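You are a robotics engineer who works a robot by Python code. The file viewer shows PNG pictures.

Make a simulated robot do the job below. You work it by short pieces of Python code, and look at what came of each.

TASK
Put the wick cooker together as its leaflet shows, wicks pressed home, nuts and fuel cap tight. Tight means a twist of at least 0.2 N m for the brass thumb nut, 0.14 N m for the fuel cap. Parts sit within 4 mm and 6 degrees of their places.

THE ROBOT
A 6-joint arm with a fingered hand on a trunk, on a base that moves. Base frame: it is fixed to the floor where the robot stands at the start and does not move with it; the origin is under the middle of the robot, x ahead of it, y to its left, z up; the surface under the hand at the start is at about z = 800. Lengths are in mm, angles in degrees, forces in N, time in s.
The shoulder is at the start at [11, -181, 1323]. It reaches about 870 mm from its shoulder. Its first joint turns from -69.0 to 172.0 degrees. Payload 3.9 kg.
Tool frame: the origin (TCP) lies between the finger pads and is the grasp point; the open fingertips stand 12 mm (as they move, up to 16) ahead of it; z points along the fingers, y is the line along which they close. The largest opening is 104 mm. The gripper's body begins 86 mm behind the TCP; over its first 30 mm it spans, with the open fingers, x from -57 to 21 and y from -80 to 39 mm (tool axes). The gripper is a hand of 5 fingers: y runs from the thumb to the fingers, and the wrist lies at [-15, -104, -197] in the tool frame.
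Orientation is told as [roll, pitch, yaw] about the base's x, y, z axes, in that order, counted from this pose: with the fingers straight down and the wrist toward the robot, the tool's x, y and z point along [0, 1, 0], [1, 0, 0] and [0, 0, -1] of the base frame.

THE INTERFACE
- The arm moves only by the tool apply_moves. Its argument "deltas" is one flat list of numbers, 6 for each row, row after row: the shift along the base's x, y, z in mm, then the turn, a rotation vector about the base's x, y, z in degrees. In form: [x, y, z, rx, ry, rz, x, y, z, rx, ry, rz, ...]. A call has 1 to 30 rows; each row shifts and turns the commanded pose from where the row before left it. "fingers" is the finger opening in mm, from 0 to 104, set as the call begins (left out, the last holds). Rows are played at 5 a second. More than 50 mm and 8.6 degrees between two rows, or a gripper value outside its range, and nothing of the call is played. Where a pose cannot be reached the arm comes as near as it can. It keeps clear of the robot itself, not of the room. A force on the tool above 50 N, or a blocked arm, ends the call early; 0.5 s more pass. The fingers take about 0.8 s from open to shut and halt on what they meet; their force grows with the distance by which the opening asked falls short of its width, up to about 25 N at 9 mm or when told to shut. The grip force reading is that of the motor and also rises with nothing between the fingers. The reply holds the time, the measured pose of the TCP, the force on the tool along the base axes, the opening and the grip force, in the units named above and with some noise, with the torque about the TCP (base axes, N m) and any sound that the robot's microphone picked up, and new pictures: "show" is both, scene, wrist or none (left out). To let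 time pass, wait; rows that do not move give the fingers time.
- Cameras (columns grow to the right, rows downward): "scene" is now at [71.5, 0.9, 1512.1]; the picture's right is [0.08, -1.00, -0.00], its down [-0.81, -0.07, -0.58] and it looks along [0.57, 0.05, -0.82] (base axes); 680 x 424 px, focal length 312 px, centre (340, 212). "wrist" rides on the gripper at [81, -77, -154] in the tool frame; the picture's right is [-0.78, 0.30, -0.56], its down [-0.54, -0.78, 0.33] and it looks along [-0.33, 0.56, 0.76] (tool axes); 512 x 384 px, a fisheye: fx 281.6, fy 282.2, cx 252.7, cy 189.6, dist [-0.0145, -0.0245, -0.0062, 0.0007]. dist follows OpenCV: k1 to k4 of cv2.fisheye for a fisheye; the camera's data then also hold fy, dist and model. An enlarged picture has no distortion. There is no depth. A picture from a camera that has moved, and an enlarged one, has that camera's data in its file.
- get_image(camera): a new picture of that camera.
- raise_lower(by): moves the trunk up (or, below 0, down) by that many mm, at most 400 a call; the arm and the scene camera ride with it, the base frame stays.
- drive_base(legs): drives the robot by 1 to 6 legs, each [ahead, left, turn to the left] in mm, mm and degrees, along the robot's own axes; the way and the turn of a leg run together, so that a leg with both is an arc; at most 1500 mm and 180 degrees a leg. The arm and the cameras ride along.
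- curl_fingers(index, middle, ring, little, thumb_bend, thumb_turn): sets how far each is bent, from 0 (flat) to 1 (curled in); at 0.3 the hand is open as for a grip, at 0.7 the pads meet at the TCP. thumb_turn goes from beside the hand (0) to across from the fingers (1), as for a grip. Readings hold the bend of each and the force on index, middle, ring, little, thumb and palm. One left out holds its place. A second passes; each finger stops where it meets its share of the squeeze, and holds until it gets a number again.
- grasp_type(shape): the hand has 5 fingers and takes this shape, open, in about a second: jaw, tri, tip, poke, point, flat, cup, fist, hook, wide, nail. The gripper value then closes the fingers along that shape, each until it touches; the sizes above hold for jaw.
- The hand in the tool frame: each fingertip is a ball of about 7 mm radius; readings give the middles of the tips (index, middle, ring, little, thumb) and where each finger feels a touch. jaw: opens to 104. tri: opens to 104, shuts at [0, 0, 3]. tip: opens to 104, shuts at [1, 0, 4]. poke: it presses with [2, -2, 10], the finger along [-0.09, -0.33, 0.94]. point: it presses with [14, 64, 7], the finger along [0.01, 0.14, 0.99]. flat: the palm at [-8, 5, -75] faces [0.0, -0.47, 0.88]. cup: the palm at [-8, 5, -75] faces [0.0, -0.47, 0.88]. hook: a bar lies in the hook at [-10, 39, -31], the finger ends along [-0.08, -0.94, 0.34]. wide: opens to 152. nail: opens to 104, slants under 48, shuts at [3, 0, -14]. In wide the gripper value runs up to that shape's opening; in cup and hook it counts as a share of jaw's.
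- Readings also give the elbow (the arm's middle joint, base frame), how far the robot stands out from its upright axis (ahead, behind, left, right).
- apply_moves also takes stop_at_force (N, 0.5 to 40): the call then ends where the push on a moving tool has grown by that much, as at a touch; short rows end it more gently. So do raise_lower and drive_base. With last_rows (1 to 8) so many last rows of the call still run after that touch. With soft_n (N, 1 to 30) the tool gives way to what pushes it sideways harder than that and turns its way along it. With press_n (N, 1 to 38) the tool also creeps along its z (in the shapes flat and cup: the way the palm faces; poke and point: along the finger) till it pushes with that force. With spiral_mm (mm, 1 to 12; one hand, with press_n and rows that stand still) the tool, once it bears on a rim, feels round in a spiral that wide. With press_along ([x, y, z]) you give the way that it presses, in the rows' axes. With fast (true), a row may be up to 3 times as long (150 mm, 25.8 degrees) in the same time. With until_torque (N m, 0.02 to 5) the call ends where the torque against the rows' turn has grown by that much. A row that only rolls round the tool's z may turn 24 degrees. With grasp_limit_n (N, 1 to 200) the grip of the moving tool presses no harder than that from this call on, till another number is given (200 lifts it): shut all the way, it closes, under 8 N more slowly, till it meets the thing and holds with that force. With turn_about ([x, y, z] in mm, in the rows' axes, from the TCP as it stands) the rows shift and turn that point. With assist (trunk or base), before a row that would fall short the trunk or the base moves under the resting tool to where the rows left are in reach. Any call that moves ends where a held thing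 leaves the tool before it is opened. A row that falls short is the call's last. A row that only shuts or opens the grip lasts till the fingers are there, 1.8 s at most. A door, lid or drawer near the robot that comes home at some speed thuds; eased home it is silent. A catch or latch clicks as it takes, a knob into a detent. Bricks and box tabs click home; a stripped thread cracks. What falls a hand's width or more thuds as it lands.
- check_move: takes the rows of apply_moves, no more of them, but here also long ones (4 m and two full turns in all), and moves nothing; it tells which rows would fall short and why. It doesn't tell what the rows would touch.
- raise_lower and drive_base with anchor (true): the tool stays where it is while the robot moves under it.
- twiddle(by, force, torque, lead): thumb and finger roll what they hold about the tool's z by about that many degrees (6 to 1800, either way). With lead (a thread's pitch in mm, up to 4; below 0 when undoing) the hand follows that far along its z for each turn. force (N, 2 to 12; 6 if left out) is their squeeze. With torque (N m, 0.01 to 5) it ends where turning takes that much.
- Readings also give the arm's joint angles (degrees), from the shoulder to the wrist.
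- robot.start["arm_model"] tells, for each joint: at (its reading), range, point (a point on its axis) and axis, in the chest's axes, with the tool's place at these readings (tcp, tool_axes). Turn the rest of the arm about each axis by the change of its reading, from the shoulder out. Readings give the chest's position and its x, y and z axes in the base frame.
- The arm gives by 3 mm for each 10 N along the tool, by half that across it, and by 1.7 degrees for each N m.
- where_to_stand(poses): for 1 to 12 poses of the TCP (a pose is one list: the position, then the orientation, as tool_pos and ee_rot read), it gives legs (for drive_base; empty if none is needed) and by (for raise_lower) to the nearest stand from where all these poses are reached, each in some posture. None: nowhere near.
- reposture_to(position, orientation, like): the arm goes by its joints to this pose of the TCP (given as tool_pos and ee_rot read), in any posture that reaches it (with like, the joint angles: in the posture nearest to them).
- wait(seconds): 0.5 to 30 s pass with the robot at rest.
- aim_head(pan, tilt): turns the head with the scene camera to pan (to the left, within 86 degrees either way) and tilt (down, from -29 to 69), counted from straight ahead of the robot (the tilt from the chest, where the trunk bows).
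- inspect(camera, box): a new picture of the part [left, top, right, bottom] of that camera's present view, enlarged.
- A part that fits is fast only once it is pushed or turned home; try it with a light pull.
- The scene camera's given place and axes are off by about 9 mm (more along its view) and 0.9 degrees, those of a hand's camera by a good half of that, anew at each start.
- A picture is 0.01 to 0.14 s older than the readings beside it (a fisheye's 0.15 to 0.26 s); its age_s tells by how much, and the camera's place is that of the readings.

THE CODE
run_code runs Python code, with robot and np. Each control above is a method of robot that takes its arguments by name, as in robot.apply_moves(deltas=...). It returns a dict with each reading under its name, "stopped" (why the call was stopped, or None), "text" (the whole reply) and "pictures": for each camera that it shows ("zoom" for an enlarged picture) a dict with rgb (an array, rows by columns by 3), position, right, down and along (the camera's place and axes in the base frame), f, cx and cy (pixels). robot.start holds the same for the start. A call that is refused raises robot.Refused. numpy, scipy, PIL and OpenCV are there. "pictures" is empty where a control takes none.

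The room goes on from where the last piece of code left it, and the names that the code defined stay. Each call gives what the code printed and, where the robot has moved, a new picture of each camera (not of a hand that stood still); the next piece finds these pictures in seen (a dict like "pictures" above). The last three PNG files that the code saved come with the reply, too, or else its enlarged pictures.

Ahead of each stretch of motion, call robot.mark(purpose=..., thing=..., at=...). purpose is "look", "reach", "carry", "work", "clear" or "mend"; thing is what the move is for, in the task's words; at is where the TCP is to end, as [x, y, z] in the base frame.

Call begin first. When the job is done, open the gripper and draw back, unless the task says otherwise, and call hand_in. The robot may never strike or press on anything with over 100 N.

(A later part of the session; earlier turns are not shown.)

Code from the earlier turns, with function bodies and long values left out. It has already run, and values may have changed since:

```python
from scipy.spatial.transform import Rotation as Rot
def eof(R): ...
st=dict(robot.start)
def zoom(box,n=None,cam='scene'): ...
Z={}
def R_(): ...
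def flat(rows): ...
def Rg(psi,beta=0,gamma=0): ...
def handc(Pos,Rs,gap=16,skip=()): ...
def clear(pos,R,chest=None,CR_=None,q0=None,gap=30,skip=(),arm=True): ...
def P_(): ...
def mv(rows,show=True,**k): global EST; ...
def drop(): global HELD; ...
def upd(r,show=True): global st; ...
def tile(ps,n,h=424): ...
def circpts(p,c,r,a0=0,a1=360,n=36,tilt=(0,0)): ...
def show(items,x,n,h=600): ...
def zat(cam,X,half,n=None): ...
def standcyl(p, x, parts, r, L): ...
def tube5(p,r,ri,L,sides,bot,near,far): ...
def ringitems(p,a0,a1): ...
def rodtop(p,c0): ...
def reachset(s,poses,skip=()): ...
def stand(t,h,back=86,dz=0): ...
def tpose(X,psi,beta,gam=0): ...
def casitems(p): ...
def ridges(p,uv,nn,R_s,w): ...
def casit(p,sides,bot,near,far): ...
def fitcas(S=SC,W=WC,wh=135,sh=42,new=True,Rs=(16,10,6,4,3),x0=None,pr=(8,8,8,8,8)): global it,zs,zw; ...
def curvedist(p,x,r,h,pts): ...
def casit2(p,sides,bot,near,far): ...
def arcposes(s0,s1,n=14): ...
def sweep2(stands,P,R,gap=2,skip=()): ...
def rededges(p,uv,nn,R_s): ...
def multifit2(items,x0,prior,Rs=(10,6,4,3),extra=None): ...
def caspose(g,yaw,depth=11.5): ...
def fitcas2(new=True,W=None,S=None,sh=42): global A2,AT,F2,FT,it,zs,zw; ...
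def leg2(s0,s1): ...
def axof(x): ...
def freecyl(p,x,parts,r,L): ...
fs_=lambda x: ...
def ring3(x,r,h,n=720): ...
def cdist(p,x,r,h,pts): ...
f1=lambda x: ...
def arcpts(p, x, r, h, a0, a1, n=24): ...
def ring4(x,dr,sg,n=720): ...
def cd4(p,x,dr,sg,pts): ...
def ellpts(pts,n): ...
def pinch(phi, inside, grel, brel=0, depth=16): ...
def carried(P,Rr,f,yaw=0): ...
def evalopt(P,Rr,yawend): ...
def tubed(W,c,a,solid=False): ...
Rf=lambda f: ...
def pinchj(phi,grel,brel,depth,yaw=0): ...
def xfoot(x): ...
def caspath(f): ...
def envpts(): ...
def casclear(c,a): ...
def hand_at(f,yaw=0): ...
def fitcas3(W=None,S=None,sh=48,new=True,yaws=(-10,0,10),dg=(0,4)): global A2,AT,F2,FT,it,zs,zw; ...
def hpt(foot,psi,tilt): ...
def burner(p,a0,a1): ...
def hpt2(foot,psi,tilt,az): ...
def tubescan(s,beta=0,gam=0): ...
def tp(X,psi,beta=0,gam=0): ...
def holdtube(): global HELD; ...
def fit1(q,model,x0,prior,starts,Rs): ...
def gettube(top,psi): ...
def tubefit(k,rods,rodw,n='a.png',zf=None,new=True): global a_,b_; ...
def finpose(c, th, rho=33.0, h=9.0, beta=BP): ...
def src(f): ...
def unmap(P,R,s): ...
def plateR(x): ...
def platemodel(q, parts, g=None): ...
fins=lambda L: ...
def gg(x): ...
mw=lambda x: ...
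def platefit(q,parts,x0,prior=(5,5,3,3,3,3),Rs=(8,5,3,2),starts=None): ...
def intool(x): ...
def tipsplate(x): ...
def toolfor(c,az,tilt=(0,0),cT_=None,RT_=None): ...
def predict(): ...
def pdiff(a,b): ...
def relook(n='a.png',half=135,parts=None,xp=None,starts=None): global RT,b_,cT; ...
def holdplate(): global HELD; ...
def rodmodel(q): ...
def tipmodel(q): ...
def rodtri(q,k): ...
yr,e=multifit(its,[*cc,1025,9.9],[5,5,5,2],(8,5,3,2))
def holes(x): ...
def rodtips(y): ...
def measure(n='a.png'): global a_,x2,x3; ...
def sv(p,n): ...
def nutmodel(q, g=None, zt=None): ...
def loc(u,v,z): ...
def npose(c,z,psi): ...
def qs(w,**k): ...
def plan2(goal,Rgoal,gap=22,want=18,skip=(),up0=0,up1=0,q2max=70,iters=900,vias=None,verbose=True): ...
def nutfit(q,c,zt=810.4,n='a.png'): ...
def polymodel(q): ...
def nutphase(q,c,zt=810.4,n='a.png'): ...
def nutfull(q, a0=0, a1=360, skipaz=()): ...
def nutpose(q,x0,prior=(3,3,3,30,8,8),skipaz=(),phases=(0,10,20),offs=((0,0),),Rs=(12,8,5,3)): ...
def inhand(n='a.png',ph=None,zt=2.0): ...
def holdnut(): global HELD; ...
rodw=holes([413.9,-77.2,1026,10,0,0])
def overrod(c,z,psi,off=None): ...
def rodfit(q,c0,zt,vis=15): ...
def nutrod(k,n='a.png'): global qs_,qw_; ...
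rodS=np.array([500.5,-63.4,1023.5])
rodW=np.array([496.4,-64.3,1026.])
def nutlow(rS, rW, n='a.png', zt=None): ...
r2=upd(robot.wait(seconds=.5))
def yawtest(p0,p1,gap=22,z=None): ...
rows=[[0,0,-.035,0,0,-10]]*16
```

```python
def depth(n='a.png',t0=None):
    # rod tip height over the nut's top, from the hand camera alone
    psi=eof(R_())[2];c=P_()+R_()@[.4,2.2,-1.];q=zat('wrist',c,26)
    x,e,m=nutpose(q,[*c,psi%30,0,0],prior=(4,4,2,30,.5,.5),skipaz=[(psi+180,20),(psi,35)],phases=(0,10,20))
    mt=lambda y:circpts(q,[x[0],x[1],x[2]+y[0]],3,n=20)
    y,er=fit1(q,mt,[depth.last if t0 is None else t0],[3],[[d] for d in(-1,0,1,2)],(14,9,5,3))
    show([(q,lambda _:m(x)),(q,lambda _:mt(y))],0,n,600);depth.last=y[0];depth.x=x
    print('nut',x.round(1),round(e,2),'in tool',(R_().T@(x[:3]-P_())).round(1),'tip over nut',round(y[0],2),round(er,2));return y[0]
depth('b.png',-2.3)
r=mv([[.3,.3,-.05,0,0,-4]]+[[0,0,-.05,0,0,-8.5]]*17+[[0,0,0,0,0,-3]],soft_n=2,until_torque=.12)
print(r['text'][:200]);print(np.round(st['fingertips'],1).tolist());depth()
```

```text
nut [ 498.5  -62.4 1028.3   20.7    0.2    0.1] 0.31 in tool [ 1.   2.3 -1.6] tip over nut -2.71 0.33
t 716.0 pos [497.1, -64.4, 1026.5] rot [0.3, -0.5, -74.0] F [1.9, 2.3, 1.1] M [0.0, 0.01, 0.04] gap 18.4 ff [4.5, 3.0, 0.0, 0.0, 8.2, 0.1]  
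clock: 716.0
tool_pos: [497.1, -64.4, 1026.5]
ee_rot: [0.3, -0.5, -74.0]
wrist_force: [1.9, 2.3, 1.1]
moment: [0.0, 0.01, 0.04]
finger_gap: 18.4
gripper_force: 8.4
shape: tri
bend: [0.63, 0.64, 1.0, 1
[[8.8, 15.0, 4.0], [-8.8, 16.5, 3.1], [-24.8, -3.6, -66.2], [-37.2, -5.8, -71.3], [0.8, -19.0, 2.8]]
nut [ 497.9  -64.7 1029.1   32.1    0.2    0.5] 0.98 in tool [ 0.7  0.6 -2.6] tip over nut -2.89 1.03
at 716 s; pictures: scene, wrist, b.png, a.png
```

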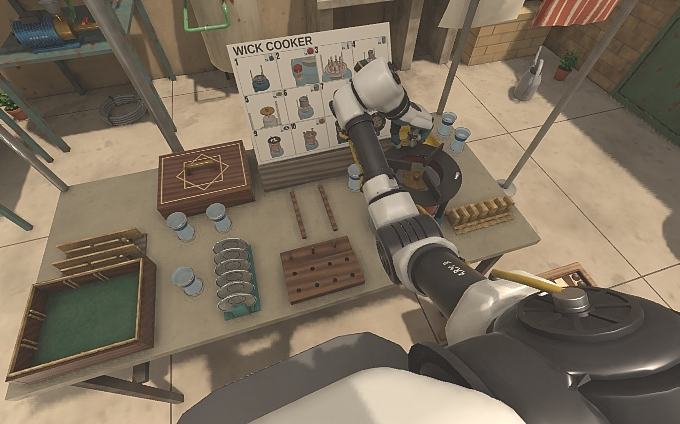

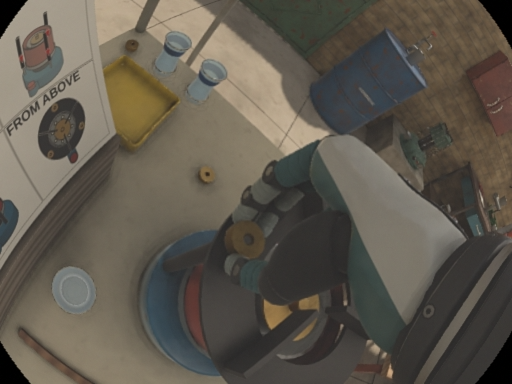

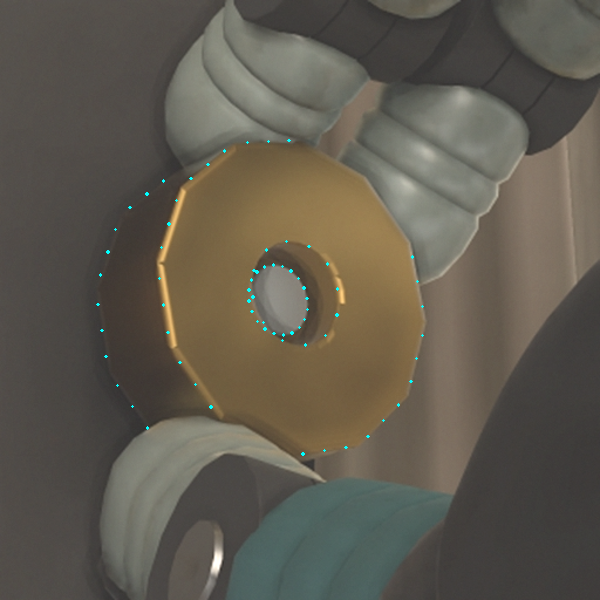

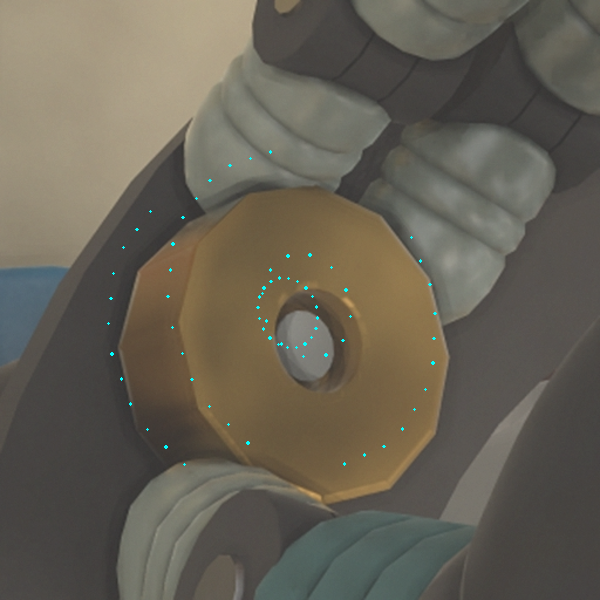

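```python
ONUT=np.array([.5,.1,0])
def ramp(total,mx):
    n=int(np.ceil(abs(total)/mx+1-1e-6));w=np.ones(n);w[0]=w[-1]=.5;return total*w/w.sum()
def swingback(axis,psi1,z,gap=35,mx=20):
    Rg1=Rg(psi1);tgt=np.r_[axis,z]-Rg1@ONUT;psi0=eof(R_())[2];a=ramp(psi1-psi0,mx)
    e=(Rot.from_matrix(Rg(psi0))*Rot.from_matrix(R_()).inv()).as_rotvec(degrees=True)*.6   # take out the tilt
    d=tgt-np.array(st['tool_pos']);d[:2]*=.8
    rows=[[0]*6]+[[*(d*w/a.sum()),*(e[:2]*(i==0)),w] for i,w in enumerate(a)]
    return mv(rows,fingers=gap,fast=True,show=False)
def stroke(psi1,mx=14,grip=8,tq=.12,dz=0):
    psi0=eof(R_())[2];a=ramp(psi1-psi0,mx);zt=R_()[:,2]
    rows=[[0]*6]+[[0,0,0,0,0,w] for w in a]
    return mv(rows,fingers=0,grasp_limit_n=grip,soft_n=2,until_torque=tq)
def depth(n='a.png',t0=None):
    psi=eof(R_())[2];c=P_()+R_()@[.4,2.2,depth.zt];q=zat('wrist',c,28)
    x,e,m=nutpose(q,[*c,psi%30,0,0],prior=(4,4,2,30,.5,.5),skipaz=[(psi+180,20),(psi,35)],phases=(0,15),offs=((0,0),(2.5,0),(-2.5,0),(0,2.5),(0,-2.5)),Rs=(18,12,8,5,3))
    mt=lambda y:circpts(q,[x[0],x[1],x[2]+y[0]],3,n=20)
    y,er=fit1(q,mt,[depth.last if t0 is None else t0],[3],[[d] for d in(0,1,2)],(12,8,5,3))
    show([(q,lambda _:m(x)),(q,lambda _:mt(y))],0,n,600);depth.last=y[0];depth.x=x
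    print('nut',x.round(1),round(e,2),'in tool',(R_().T@(x[:3]-P_())).round(1),'tip over nut',round(y[0],2),round(er,2));return y[0]
depth.zt=-1.;depth('b.png',-2.3)
AXB=np.array([498.7,-63.8])
print(robot.check_move(deltas=[0,0,0,0,0,14.]*11)['text'][:200])
r=swingback(AXB,86,1025.5);print(P_(),eof(R_()),st['wrist_force'],st['finger forces'])
if not r['stopped']:
    r=stroke(-84);print(np.round(st['fingertips'],1).tolist());depth()
```

```text
nut [ 495.   -63.8 1028.2   23.    -0.     0. ] 0.09 in tool [-1.8 -1.2 -1.8] tip over nut -2.23 0.25
every row is in reach
fingertips at the last pose, as now bent (base frame): [[491.0, -48.0, 1022.0], [509.0, -50.0, 1023.0], [522.0, -73.0, 1092.0], [533.0, -77.0, 1097.0], [493.0, -83.0, 1023.0]]
[ 499.4  -64.6 1025.5] [ 0.1 -0.2 86.4] [1.0, -0.4, 0.3] [0.0, 0.1, 0.0, 0.1, 0.0, 0.0]
t 722.9 pos [496.8, -63.5, 1025.1] rot [0.7, -0.2, -84.3] F [-4.1, 0.7, -0.2] M [0.01, 0.0, 0.05] gap 15.3 ff [5.8, 2.7, 0.1, 0.0, 9.7, 0.0]  
[[10.3, 14.9, 5.6], [-9.0, 14.1, 3.2], [-25.3, -4.6, -65.7], [-37.5, -4.6, -71.4], [-1.1, -17.4, 2.8]]
nut [ 495.8  -64.5 1026.8   12.1   -0.    -0.1] 0.05 in tool [-1.1  0.9 -1.7] tip over nut -1.73 0.22
at 723 s; pictures: scene, wrist, b.png, a.png
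```

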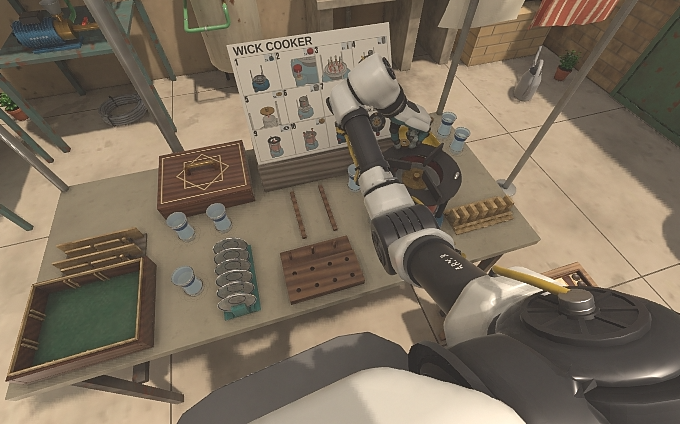

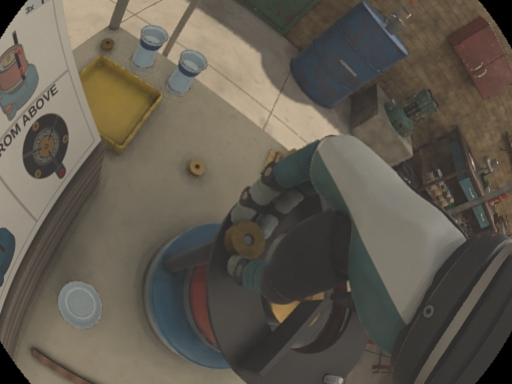

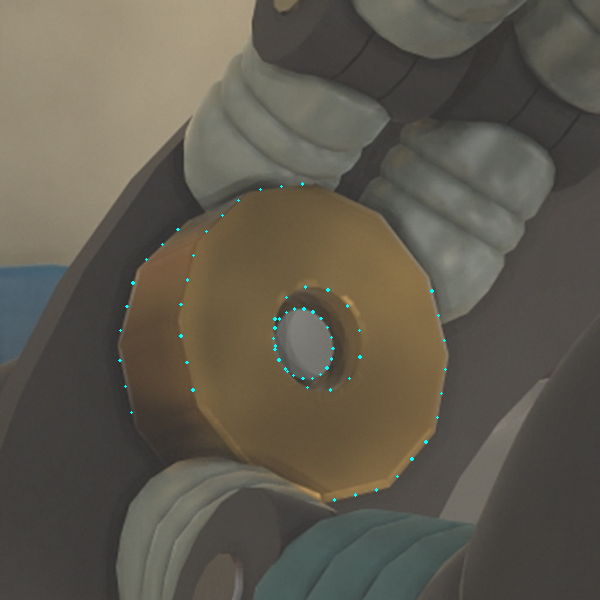

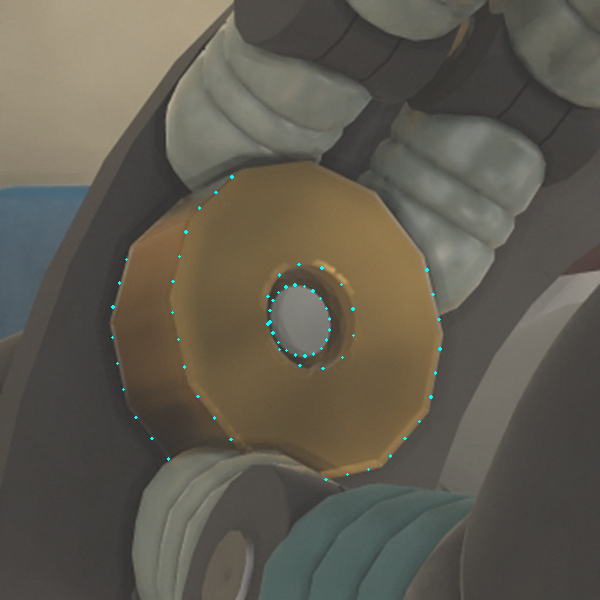

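```python
def rodcheck(k,n=None):
    Y=rodtips(yr)[k];q=zat('scene',Y-[0,0,6],9);y,e,m=rodfit(q,Y,Y[2]);
    if n: show([(q,m)],y,n,400)
    return (y-Y)[:2].round(1),round(e,2)
print(rodcheck(2,'a.png'))
r=upd(robot.wait(seconds=.5))
```

```text
(array([ 0.2, -0.1]), np.float64(0.35))
t 723.5 pos [496.6, -63.5, 1025.1] rot [0.6, -0.4, -84.4] F [-3.01, 0.72, -0.01] M [0.04, 0.02, 0.03] gap 15.6 ff [6.1, 2.3, 0.0, 0.0, 9.6, 0.1]
at 723 s; pictures: scene, wrist, a.png
```

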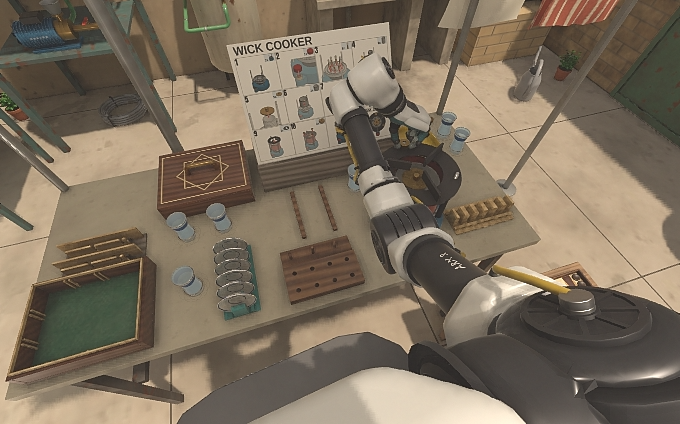

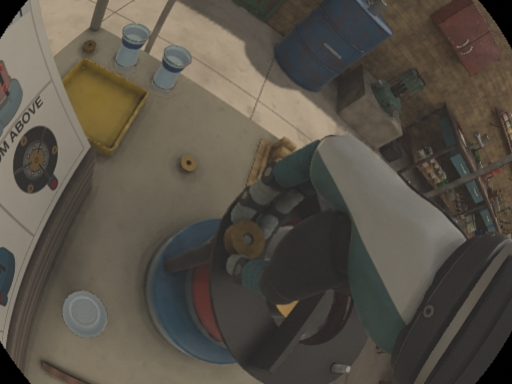

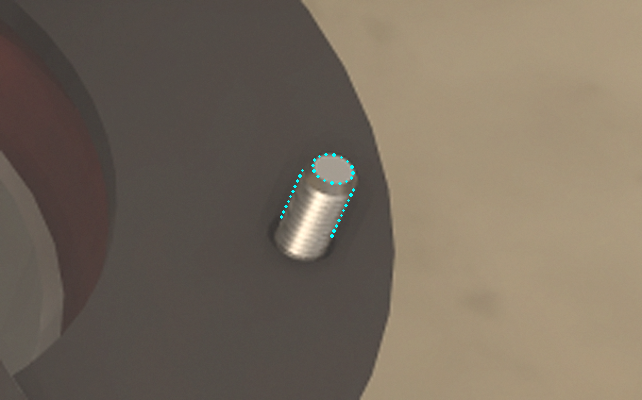

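```python
Z['w13_nut3']=zat('wrist',[800,-270,820],75);Z['w13_nut2']=zat('wrist',[550,-225,808],16)
def cycles(axis,n,zs,p0=86,p1=-84,grip=8,tq=.12):
    for i in range(n):
        r=swingback(axis,p0,zs[i] if np.ndim(zs) else zs);f=np.round(st['wrist_force'],1);ff=st['finger forces'];pp=np.round(st['tool_pos'],1)
        if r['stopped'] or np.abs(f).max()>4: print('back stopped',r['stopped'],f,ff);return 'odd'
        print('  back',pp,f,max(ff));r=stroke(p1,grip=grip,tq=tq)
        if r['stopped']: print(r['stopped']);return 'stop'
        if np.abs(st['wrist_force']).max()>6.5: print('side force');return 'odd'
    return 'ok'
print(cycles(AXB,4,[1025.2,1025,1024.7,1024.5]));depth(t0=.3);print(rodcheck(2))
```

```text
back [ 500.5  -64.3 1024.8] [ 0.7 -0.7  0.1] 0.1
t 731.1 pos [496.9, -65.2, 1024.6] rot [0.8, 0.1, -84.5] F [-4.7, 1.6, 0.9] M [-0.01, 0.03, 0.0] gap 16.9 ff [3.5, 3.3, 0.0, 0.0, 8.5, 0.0]  
  back [ 501.2  -64.  1025.2] [ 0.3 -0.1  0.6] 0.1
t 738.8 pos [497.1, -65.2, 1025.2] rot [0.6, 0.1, -84.0] F [-5.1, 0.6, 0.7] M [0.05, 0.0, 0.05] gap 18.6 ff [4.5, 4.3, 0.0, 0.1, 7.6, 0.1]  
  back [ 501.6  -64.7 1024.6] [-0.8 -0.2 -0.1] 0.1
t 746.5 pos [495.4, -67.1, 1024.1] rot [0.3, 0.3, -84.4] F [-6.5, 0.9, 0.9] M [0.03, 0.04, 0.08] gap 16.3 ff [3.5, 3.0, 0.1, 0.0, 9.3, 0.1]  
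  back [ 502.4  -63.6 1023.4] [-0.4  0.3  0. ] 0.1
t 754.7 pos [493.7, -66.8, 1022.9] rot [1.0, 0.4, -84.4] F [-6.9, 3.4, 1.4] M [0.01, 0.04, 0.09] gap 17.5 ff [2.5, 3.6, 0.1, 0.0, 10.3, 0.0]  
side force
odd
nut [ 495.5  -64.8 1024.5   11.1    0.1   -0.1] 0.1 in tool [ 2.  -1.8 -1.6] tip over nut 0.64 0.17
(array([ 0.2, -0.3]), np.float64(0.33))
at 755 s; pictures: scene, wrist, a.png
```

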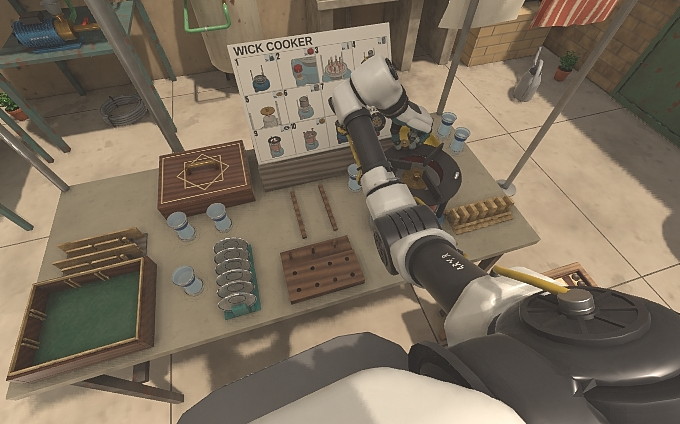

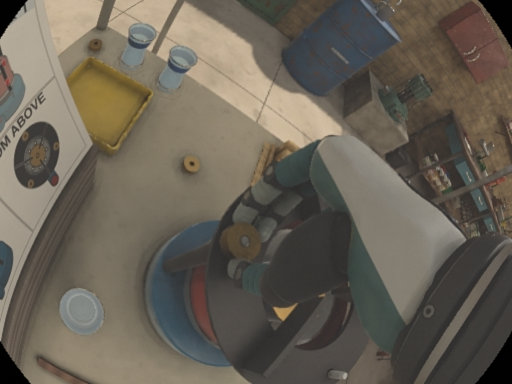

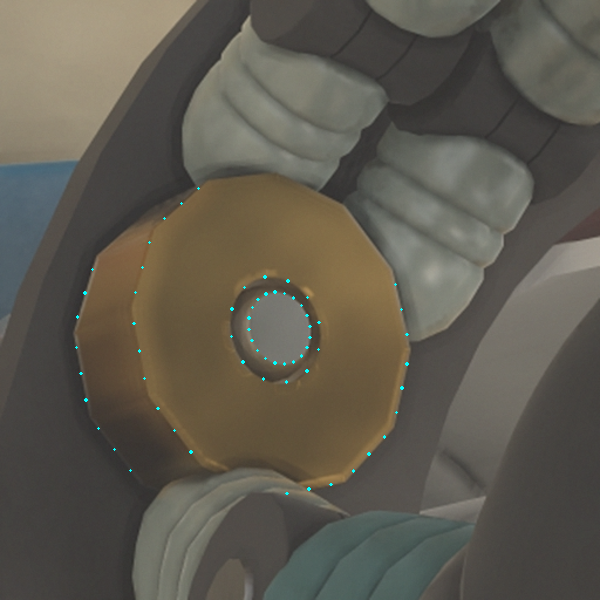

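```python
def swingback(axis,psi1,z,gap=35,mx=20,d=None):
    tgt=np.r_[axis,z]-Rg(psi1)@ONUT;psi0=eof(R_())[2];a=ramp(psi1-psi0,mx)
    e=(Rot.from_matrix(Rg(psi0))*Rot.from_matrix(R_()).inv()).as_rotvec(degrees=True)*.4
    if d is None: d=tgt-(np.array(st['tool_pos'])-np.array(st['wrist_force'])*[.15,.15,.3]);d*=swingback.k
    rows=[[0]*6]+[[*(d*(.6 if i==0 else .4 if i==1 else 0)),*(e[:2]*(i==0)),w] for i,w in enumerate(a)]
    return mv(rows,fingers=gap,fast=True,show=False)
swingback.k=1.
def stroke(axis,z,psi1,mx=14,grip=8,tq=.12):
    psi0=eof(R_())[2];a=ramp(psi1-psi0,mx);d=(np.r_[axis,z]-Rg(psi0)@ONUT-np.array(st['tool_pos']))*.6
    rows=([[*d,0,0,0]] if np.linalg.norm(d)>.5 else [])+[[0]*6]+[[0,0,0,0,0,w] for w in a]
    return mv(rows,fingers=0,grasp_limit_n=grip,until_torque=tq)
def cycles(axis,n,zs,p0=86,p1=-84,grip=8,tq=.12):
    for i in range(n):
        z=zs[i] if np.ndim(zs) else zs
        r=swingback(axis,p0,z);swingback.k=.4;f=np.round(st['wrist_force'],1);ff=st['finger forces'];pp=np.round(st['tool_pos'],1)
        if r['stopped'] or np.abs(f).max()>4: print('back stopped',r['stopped'],f,ff);return 'odd'
        print('  back',pp,f,max(ff));r=stroke(axis,z,p1,grip=grip,tq=tq)
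        if r['stopped']: print(r['stopped']);return 'stop'
        if np.abs(st['wrist_force']).max()>6: print('side force');return 'odd'
    return 'ok'
print(cycles(AXB,2,[1024.5,1024.3]));print(np.round(st['fingertips'],1).tolist());depth(t0=1.8);print(rodcheck(2))
```

```text
back [ 504.7  -62.5 1026.7] [ 0.5 -0.5  0.3] 0.1
t 762.7 pos [498.3, -64.8, 1024.5] rot [0.5, 0.1, -84.3] F [-4.8, 1.4, 0.3] M [0.03, 0.04, 0.01] gap 19.2 ff [2.4, 2.8, 0.0, 0.0, 7.5, 0.0]  
  back [ 499.4  -62.7 1024.9] [0.9 0.4 0. ] 0.1
t 770.5 pos [498.7, -64.5, 1024.6] rot [0.4, -0.3, -84.5] F [-4.5, 0.7, -0.6] M [-0.01, 0.02, 0.04] gap 17.5 ff [4.5, 4.8, 0.1, 0.1, 7.8, 0.1]  
ok
[[8.5, 13.2, 3.1], [-9.5, 14.8, 4.5], [-24.7, -4.2, -66.3], [-37.1, -5.5, -71.3], [-0.7, -18.5, 3.0]]
nut [ 495.7  -63.4 1023.5    6.8   -0.1   -0. ] 0.21 in tool [-2.8 -1.4  1.1] tip over nut 1.68 0.27
(array([ 0.2, -0. ]), np.float64(0.35))
at 771 s; pictures: scene, wrist, a.png
```

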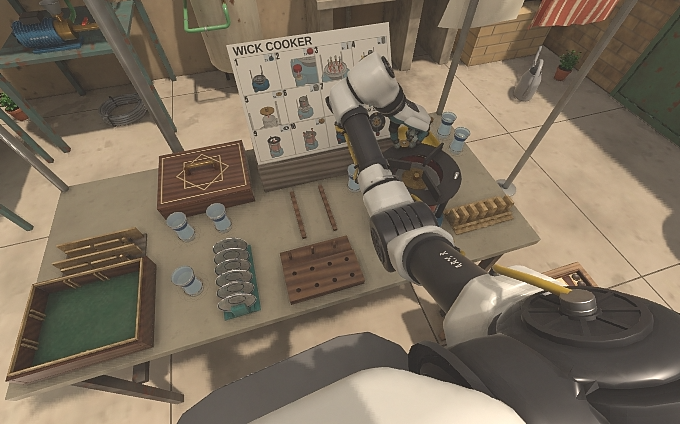

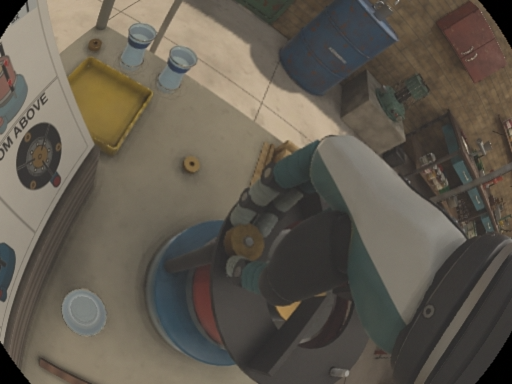

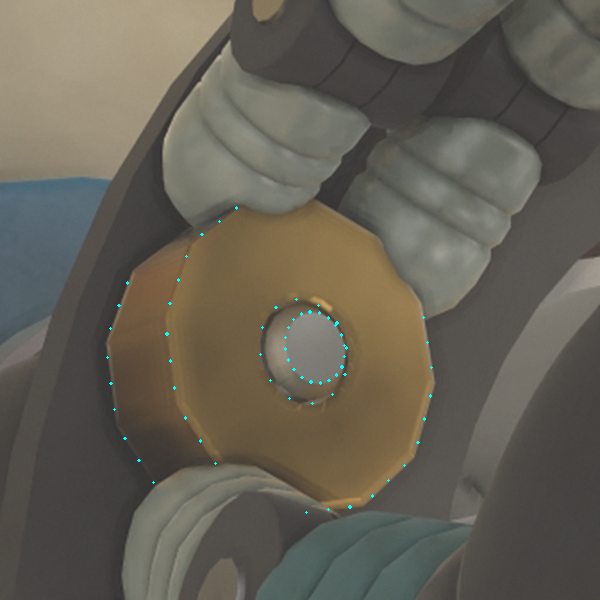

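```python
AXB=np.array([498.0,-63.8]);depth.zt=1.
res=cycles(AXB,5,[1023.8,1023.3,1022.9,1022.5,1022.3]);print(res);print(np.round(st['fingertips'],1).tolist());depth(t0=4);print(rodcheck(2))
```

```text
back [ 498.8  -64.  1022.8] [-0.2  1.  -0.2] 0.1
t 778.8 pos [498.5, -63.6, 1023.7] rot [-0.3, 0.4, -83.9] F [-1.4, 1.5, -0.1] M [-0.03, 0.01, 0.0] gap 19.2 ff [4.4, 2.6, 0.1, 0.1, 7.1, 0.0]  
  back [ 499.4  -63.9 1025.6] [ 0.2 -0.2  0.6] 0.1
t 786.2 pos [497.9, -66.4, 1022.1] rot [0.2, -0.1, -23.1] F [0.5, -2.9, 0.2] M [-0.01, 0.01, 0.11] gap 18.5 ff [5.6, 2.9, 0.0, 0.0, 8.0, 0.1] STOP stopped in row 12: the torque grew by the amount asked; the commanded  
stopped in row 12: the torque grew by the amount asked; the commanded pose is now the measured one
stop
[[9.4, 16.5, 3.7], [-9.2, 15.2, 4.2], [-24.7, -3.5, -66.0], [-37.2, -4.5, -70.8], [-3.6, -17.3, 3.1]]
nut [ 497.3  -64.6 1022.1   25.8    0.1    0.1] 0.25 in tool [ 1.4 -1.3  0. ] tip over nut 2.43 0.27
(array([ 0.2, -0.1]), np.float64(0.34))
at 786 s; pictures: scene, wrist, a.png
```

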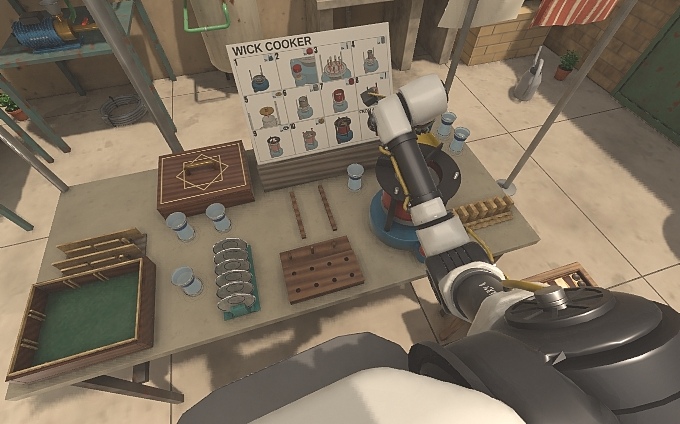

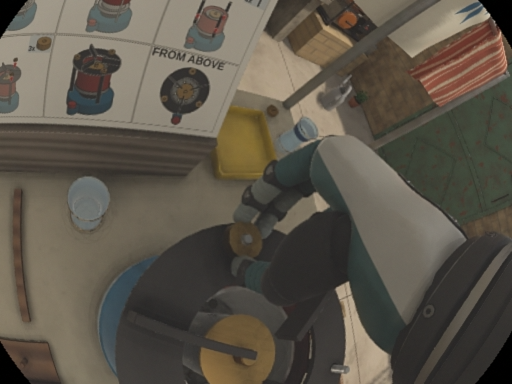

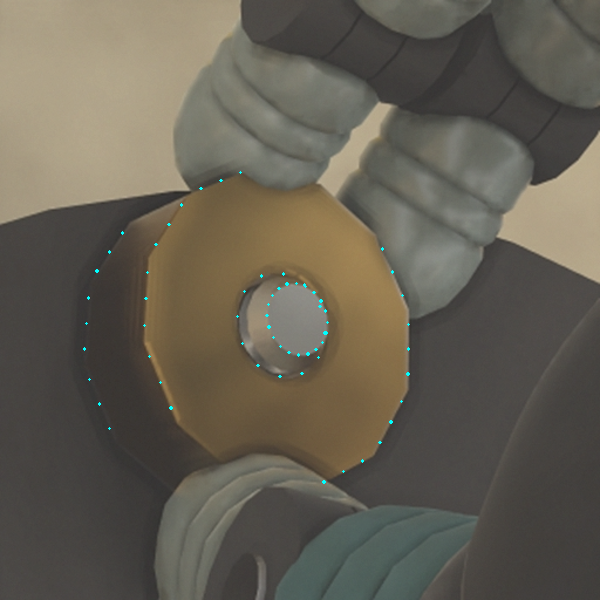

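```python
def protr(q,Y):
    def m(y):
        u1,n1=standcyl(q,[y[0],y[1],Y[2]-12,0,0],[('side',1,1,9.5),('side',-1,1,9.5)],4,25);u2,n2=circpts(q,[y[0],y[1],Y[2]],3,n=16)
        u3,n3=standcyl(q,[y[0]+y[3],y[1]+y[4],Y[2]-y[2],0,0],[('arc',0,-100,100)],5,25)
        return np.r_[u1,u2,u3],np.r_[n1,n2,n3]
    y,e=fit1(q,m,[*Y[:2],14,0,0],[5,5,4,.5,.5],[[a,b,c,0,0] for a in(-2,0,2) for b in(-2,0,2) for c in(-1.5,1)],(14,9,5,3));print(q['cam'],y.round(1),round(e,2));return (q,lambda _:m(y))
its=[protr(zat('scene',rodtips(yr)[2]-[0,0,6],9),rodtips(yr)[2]),protr(zat('wrist',rodw[2]-[0,0,6],22),rodw[2])]
q=zat('scene',[*AXB+[2.5,0],1015],10);its.append((q,lambda _:(np.zeros((1,2)),0)))
show(its,0,'a.png',480)
```

```text
scene [ 386.5 -160.1   14.4    0.2    0.2] 0.34
wrist [ 384.7 -160.5   14.4   -0.2   -0. ] 0.9
at 786 s; pictures: none, as the robot has not moved
```

View /workdir/runs/start0/a.png

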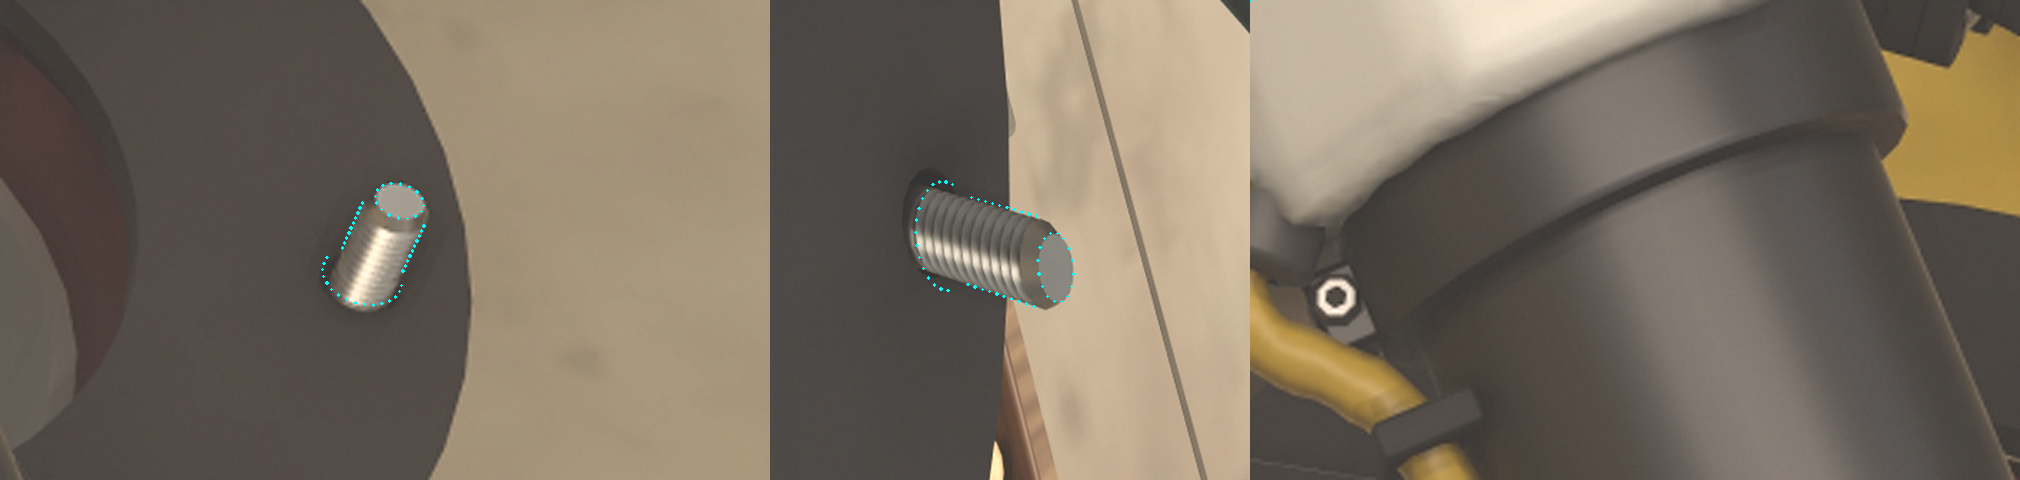

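```python
def torq(n=4):
    M=[];F=[]
    for i in range(n):
        r=robot.get_image(camera='wrist')
        if 'moment' in r: M.append(r['moment'][2]);F.append(r['wrist_force'])
    return (round(float(np.mean(M)),3),np.round(M,2).tolist(),np.mean(F,0).round(1).tolist()) if M else None
print(torq())
for i in range(3):
    r=mv([[0,-.3*(i==0),0,0,0,-3],[0]*6],show=False);print(np.round(eof(R_())[2],1),st['moment'],st['wrist_force'],st['finger forces'],np.round(st['fingertips'],1)[[0,1,4]].tolist(),torq());depth()
```

```text
None
-26.0 [0.01, 0.0, 0.17] [0.3, -2.3, -0.2] [5.7, 2.6, 0.0, 0.1, 8.8, 0.0] [[9.1, 14.9, 3.5], [-9.2, 15.2, 4.2], [-3.6, -17.3, 3.1]] None
nut [ 497.6  -65.2 1023.8   23.6   -0.2    0.1] 0.22 in tool [ 1.1 -0.9 -1.7] tip over nut 2.45 0.17
-28.9 [-0.03, 0.03, 0.17] [-0.6, -3.0, -0.2] [6.0, 2.3, 0.0, 0.1, 9.3, 0.0] [[9.1, 14.9, 3.5], [-9.1, 13.7, 4.0], [-3.6, -17.3, 3.1]] None
nut [ 498.3  -64.1 1023.8   -6.    -0.     0.1] 0.22 in tool [ 2.5 -1.  -1.7] tip over nut 2.48 0.02
-31.9 [0.01, 0.0, 0.19] [-1.1, -3.8, 0.2] [6.7, 2.6, 0.2, 0.0, 9.7, 0.0] [[9.1, 14.9, 3.5], [-9.1, 13.7, 4.0], [-3.6, -17.3, 3.1]] None
nut [ 498.   -64.  1022.6   51.9   -0.1    0.3] 0.2 in tool [ 2.4 -1.2 -0.5] tip over nut 2.48 0.17
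at 788 s; pictures: scene, wrist, a.png
```

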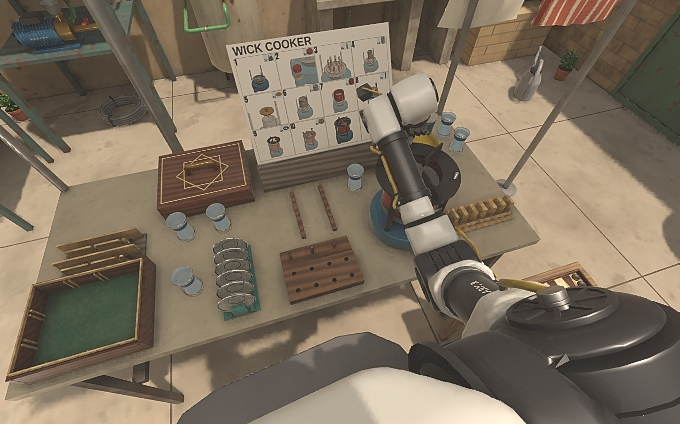

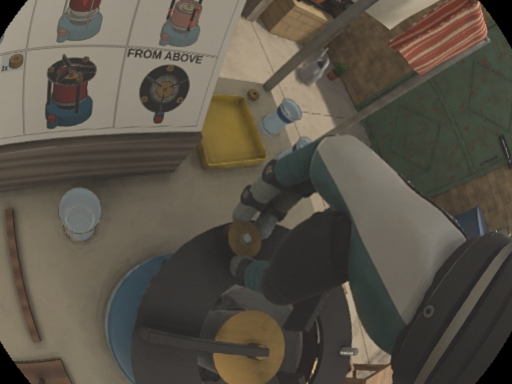

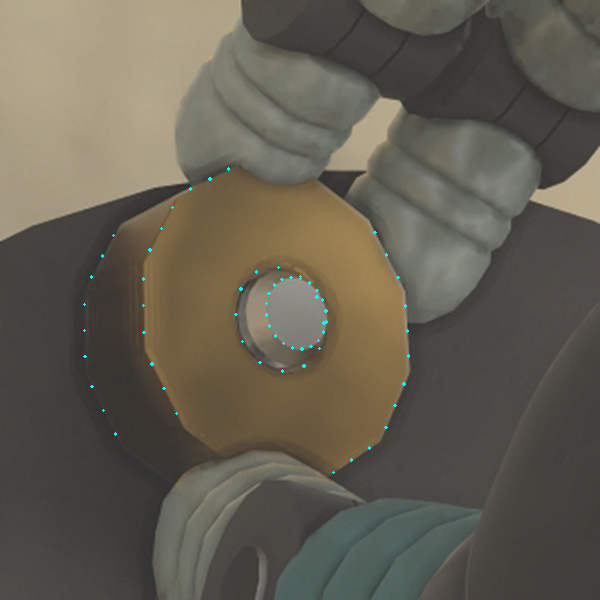

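```python
a=zoom([30,45,110,110],cam='wrist');b=zoom([0,45,40,80],cam='wrist');c=zoom([45,50,100,90],cam='wrist')
tile([a,b],'a.png',700);tile([c],'b.png',800)
```

```text
at 788 s; pictures: a.png, b.png
```

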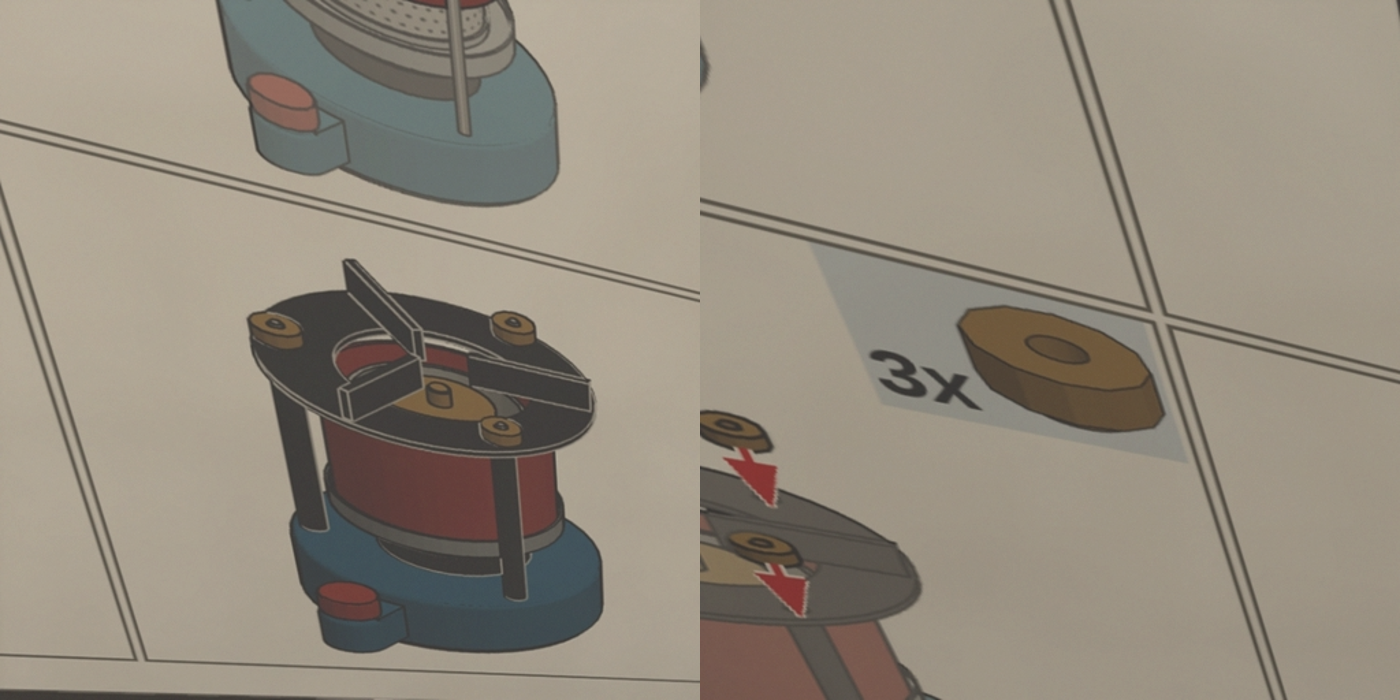

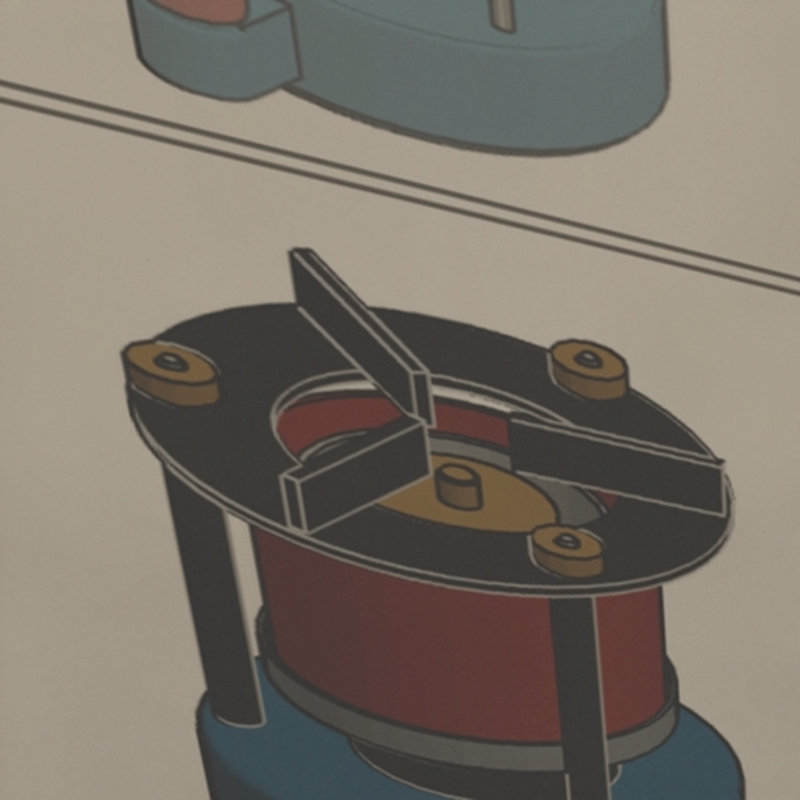

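View /workdir/runs/start0/a.png

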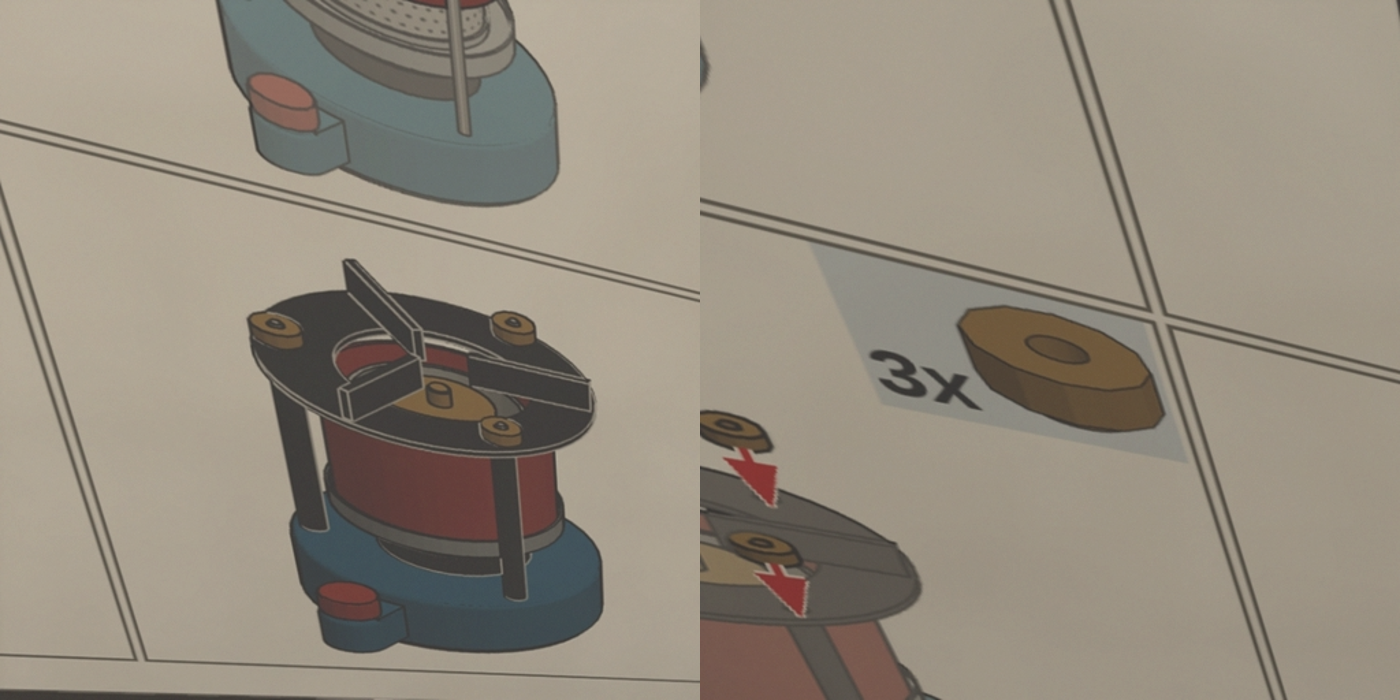

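```python
def tighten(target=.29,grip=16,first=(0,0,0),n=10,step=2.5):
    r=mv([[*first,0,0,0],[0]*6],fingers=0,grasp_limit_n=grip,show=False);print('grip',st['moment'],st['wrist_force'],st['finger forces'],np.round(st['fingertips'],1)[[0,1,4]].tolist())
    last=0
    for i in range(n):
        r=mv([[0,0,0,0,0,-step]],show=False);M=st['moment'][2]
        print(np.round(eof(R_())[2],1),'M',M,'F',st['wrist_force'],np.round(st['finger forces'],1)[[0,1,4]],np.round(st['fingertips'],1)[[0,1,4]].tolist(),r['stopped'] or '',r.get('sound',''))
        if (M>=target and last>=target-.06) or M>target+.07 or np.abs(st['wrist_force']).max()>7.5 or r['stopped']: break
        last=M
tighten(first=(.4,.7,0),n=6)
r=upd(robot.wait(seconds=.5));print(r['text'][:260]);depth();print(rodcheck(2))
```

```text
grip [-0.01, -0.02, 0.18] [-1.8, -4.3, 0.5] [12.6, 6.0, 0.0, 0.0, 17.3, 0.0] [[9.1, 14.9, 3.5], [-9.1, 13.7, 4.0], [-3.1, -17.0, 1.2]]
-34.6 M 0.2 F [-2.3, -3.9, 0.0] [13.2  6.6 17.2] [[8.7, 15.2, 4.1], [-9.1, 13.7, 4.0], [-3.1, -17.0, 1.2]]  
-36.7 M 0.19 F [-2.4, -5.4, -0.4] [12.2  6.7 17.2] [[9.5, 14.6, 4.4], [-9.1, 13.7, 4.0], [-3.1, -17.0, 1.2]]  
-39.6 M 0.24 F [-3.9, -5.3, -1.3] [12.2  5.2 17.4] [[9.5, 14.6, 4.4], [-9.1, 13.7, 4.0], [-3.1, -17.0, 1.2]]  
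-41.6 M 0.24 F [-4.0, -4.5, -0.2] [12.8  4.4 17.8] [[9.5, 14.6, 4.4], [-9.9, 12.8, 3.0], [-3.1, -17.0, 1.2]]  
-44.4 M 0.26 F [-2.9, -3.7, 0.7] [14.   4.1 18. ] [[8.3, 15.0, 3.9], [-9.9, 12.8, 3.0], [-3.1, -17.0, 1.2]]  
-46.9 M 0.24 F [-4.8, -2.5, -0.4] [14.1  4.6 18.2] [[7.6, 15.3, 3.2], [-9.9, 12.8, 3.0], [-3.1, -17.0, 1.2]]  
t 792.4 pos [497.2, -65.9, 1022.3] rot [0.0, -0.2, -47.1] F [-3.61, -2.83, -0.24] M [-0.04, -0.01, 0.26] gap 18.3 ff [14.1, 4.3, 0.1, 0.1, 18.2, 0.0]  
clock: 792.4
tool_pos: [497.2, -65.9, 1022.3]
ee_rot: [0.0, -0.2, -47.1]
wrist_force: [-3.3, -1.8, -0.7]
mean force: [-3.61, -2.83, -0.24]
moment: [-0.04, -0.01, 0.26]
finger_gap: 18.3
gripper_force: 16.1
shape: tri
bend: [0.64, 0.66, 1.0, 1.0, 0.62, 1.0]
fing
nut [ 497.5  -64.  1024.2    6.    -0.1   -0. ] 0.25 in tool [ 1.6 -1.3 -1.9] tip over nut 2.5 0.03
(array([ 0.3, -0. ]), np.float64(0.3))
at 792 s; pictures: scene, wrist, a.png
```

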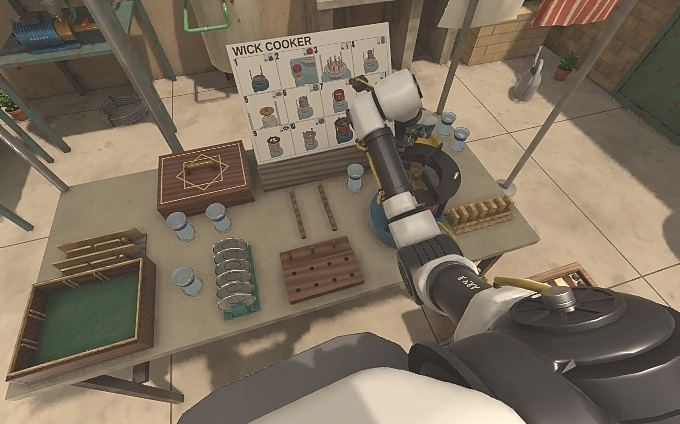

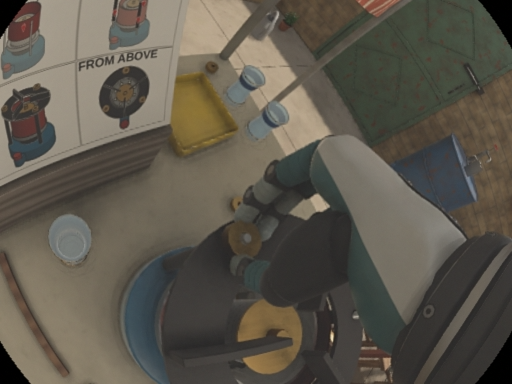

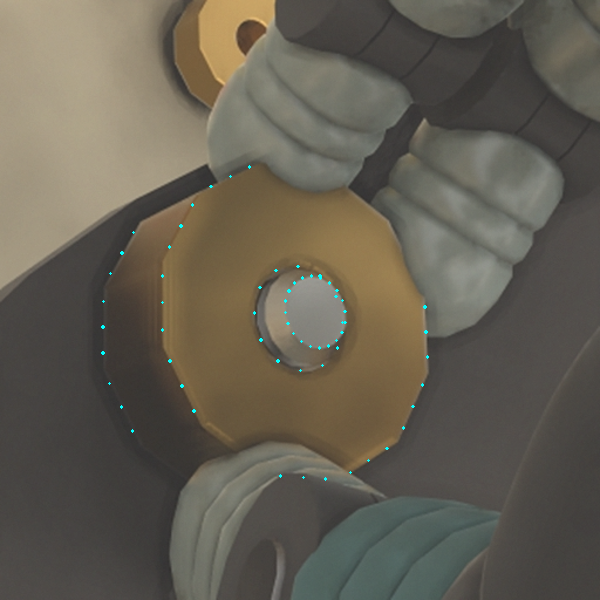

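```python
r=mv([[0,0,0,0,0,-2.5]]*4+[[0]*6]*2,until_torque=.11);print(st['moment'])
Ms=[]
for i in range(2): r=upd(robot.wait(seconds=.5),False);Ms.append(r['moment'][2])
print(Ms,st['wrist_force']);depth();print(rodcheck(2))
```

```text
t 794.0 pos [496.1, -66.4, 1022.3] rot [-0.2, -0.2, -57.0] F [-3.7, -2.75, 0.02] M [-0.02, 0.01, 0.22] gap 18.0 ff [13.2, 3.2, 0.0, 0.1, 18.4, 0.0]  
[-0.02, 0.01, 0.22]
[0.25, 0.28] [-4.5, -3.0, 1.1]
nut [ 496.8  -64.2 1023.1    1.4    0.    -0.1] 0.22 in tool [ 1.7 -1.4 -0.8] tip over nut 2.53 0.0
(array([0.2, 0. ]), np.float64(0.34))
at 795 s; pictures: scene, wrist, a.png
```

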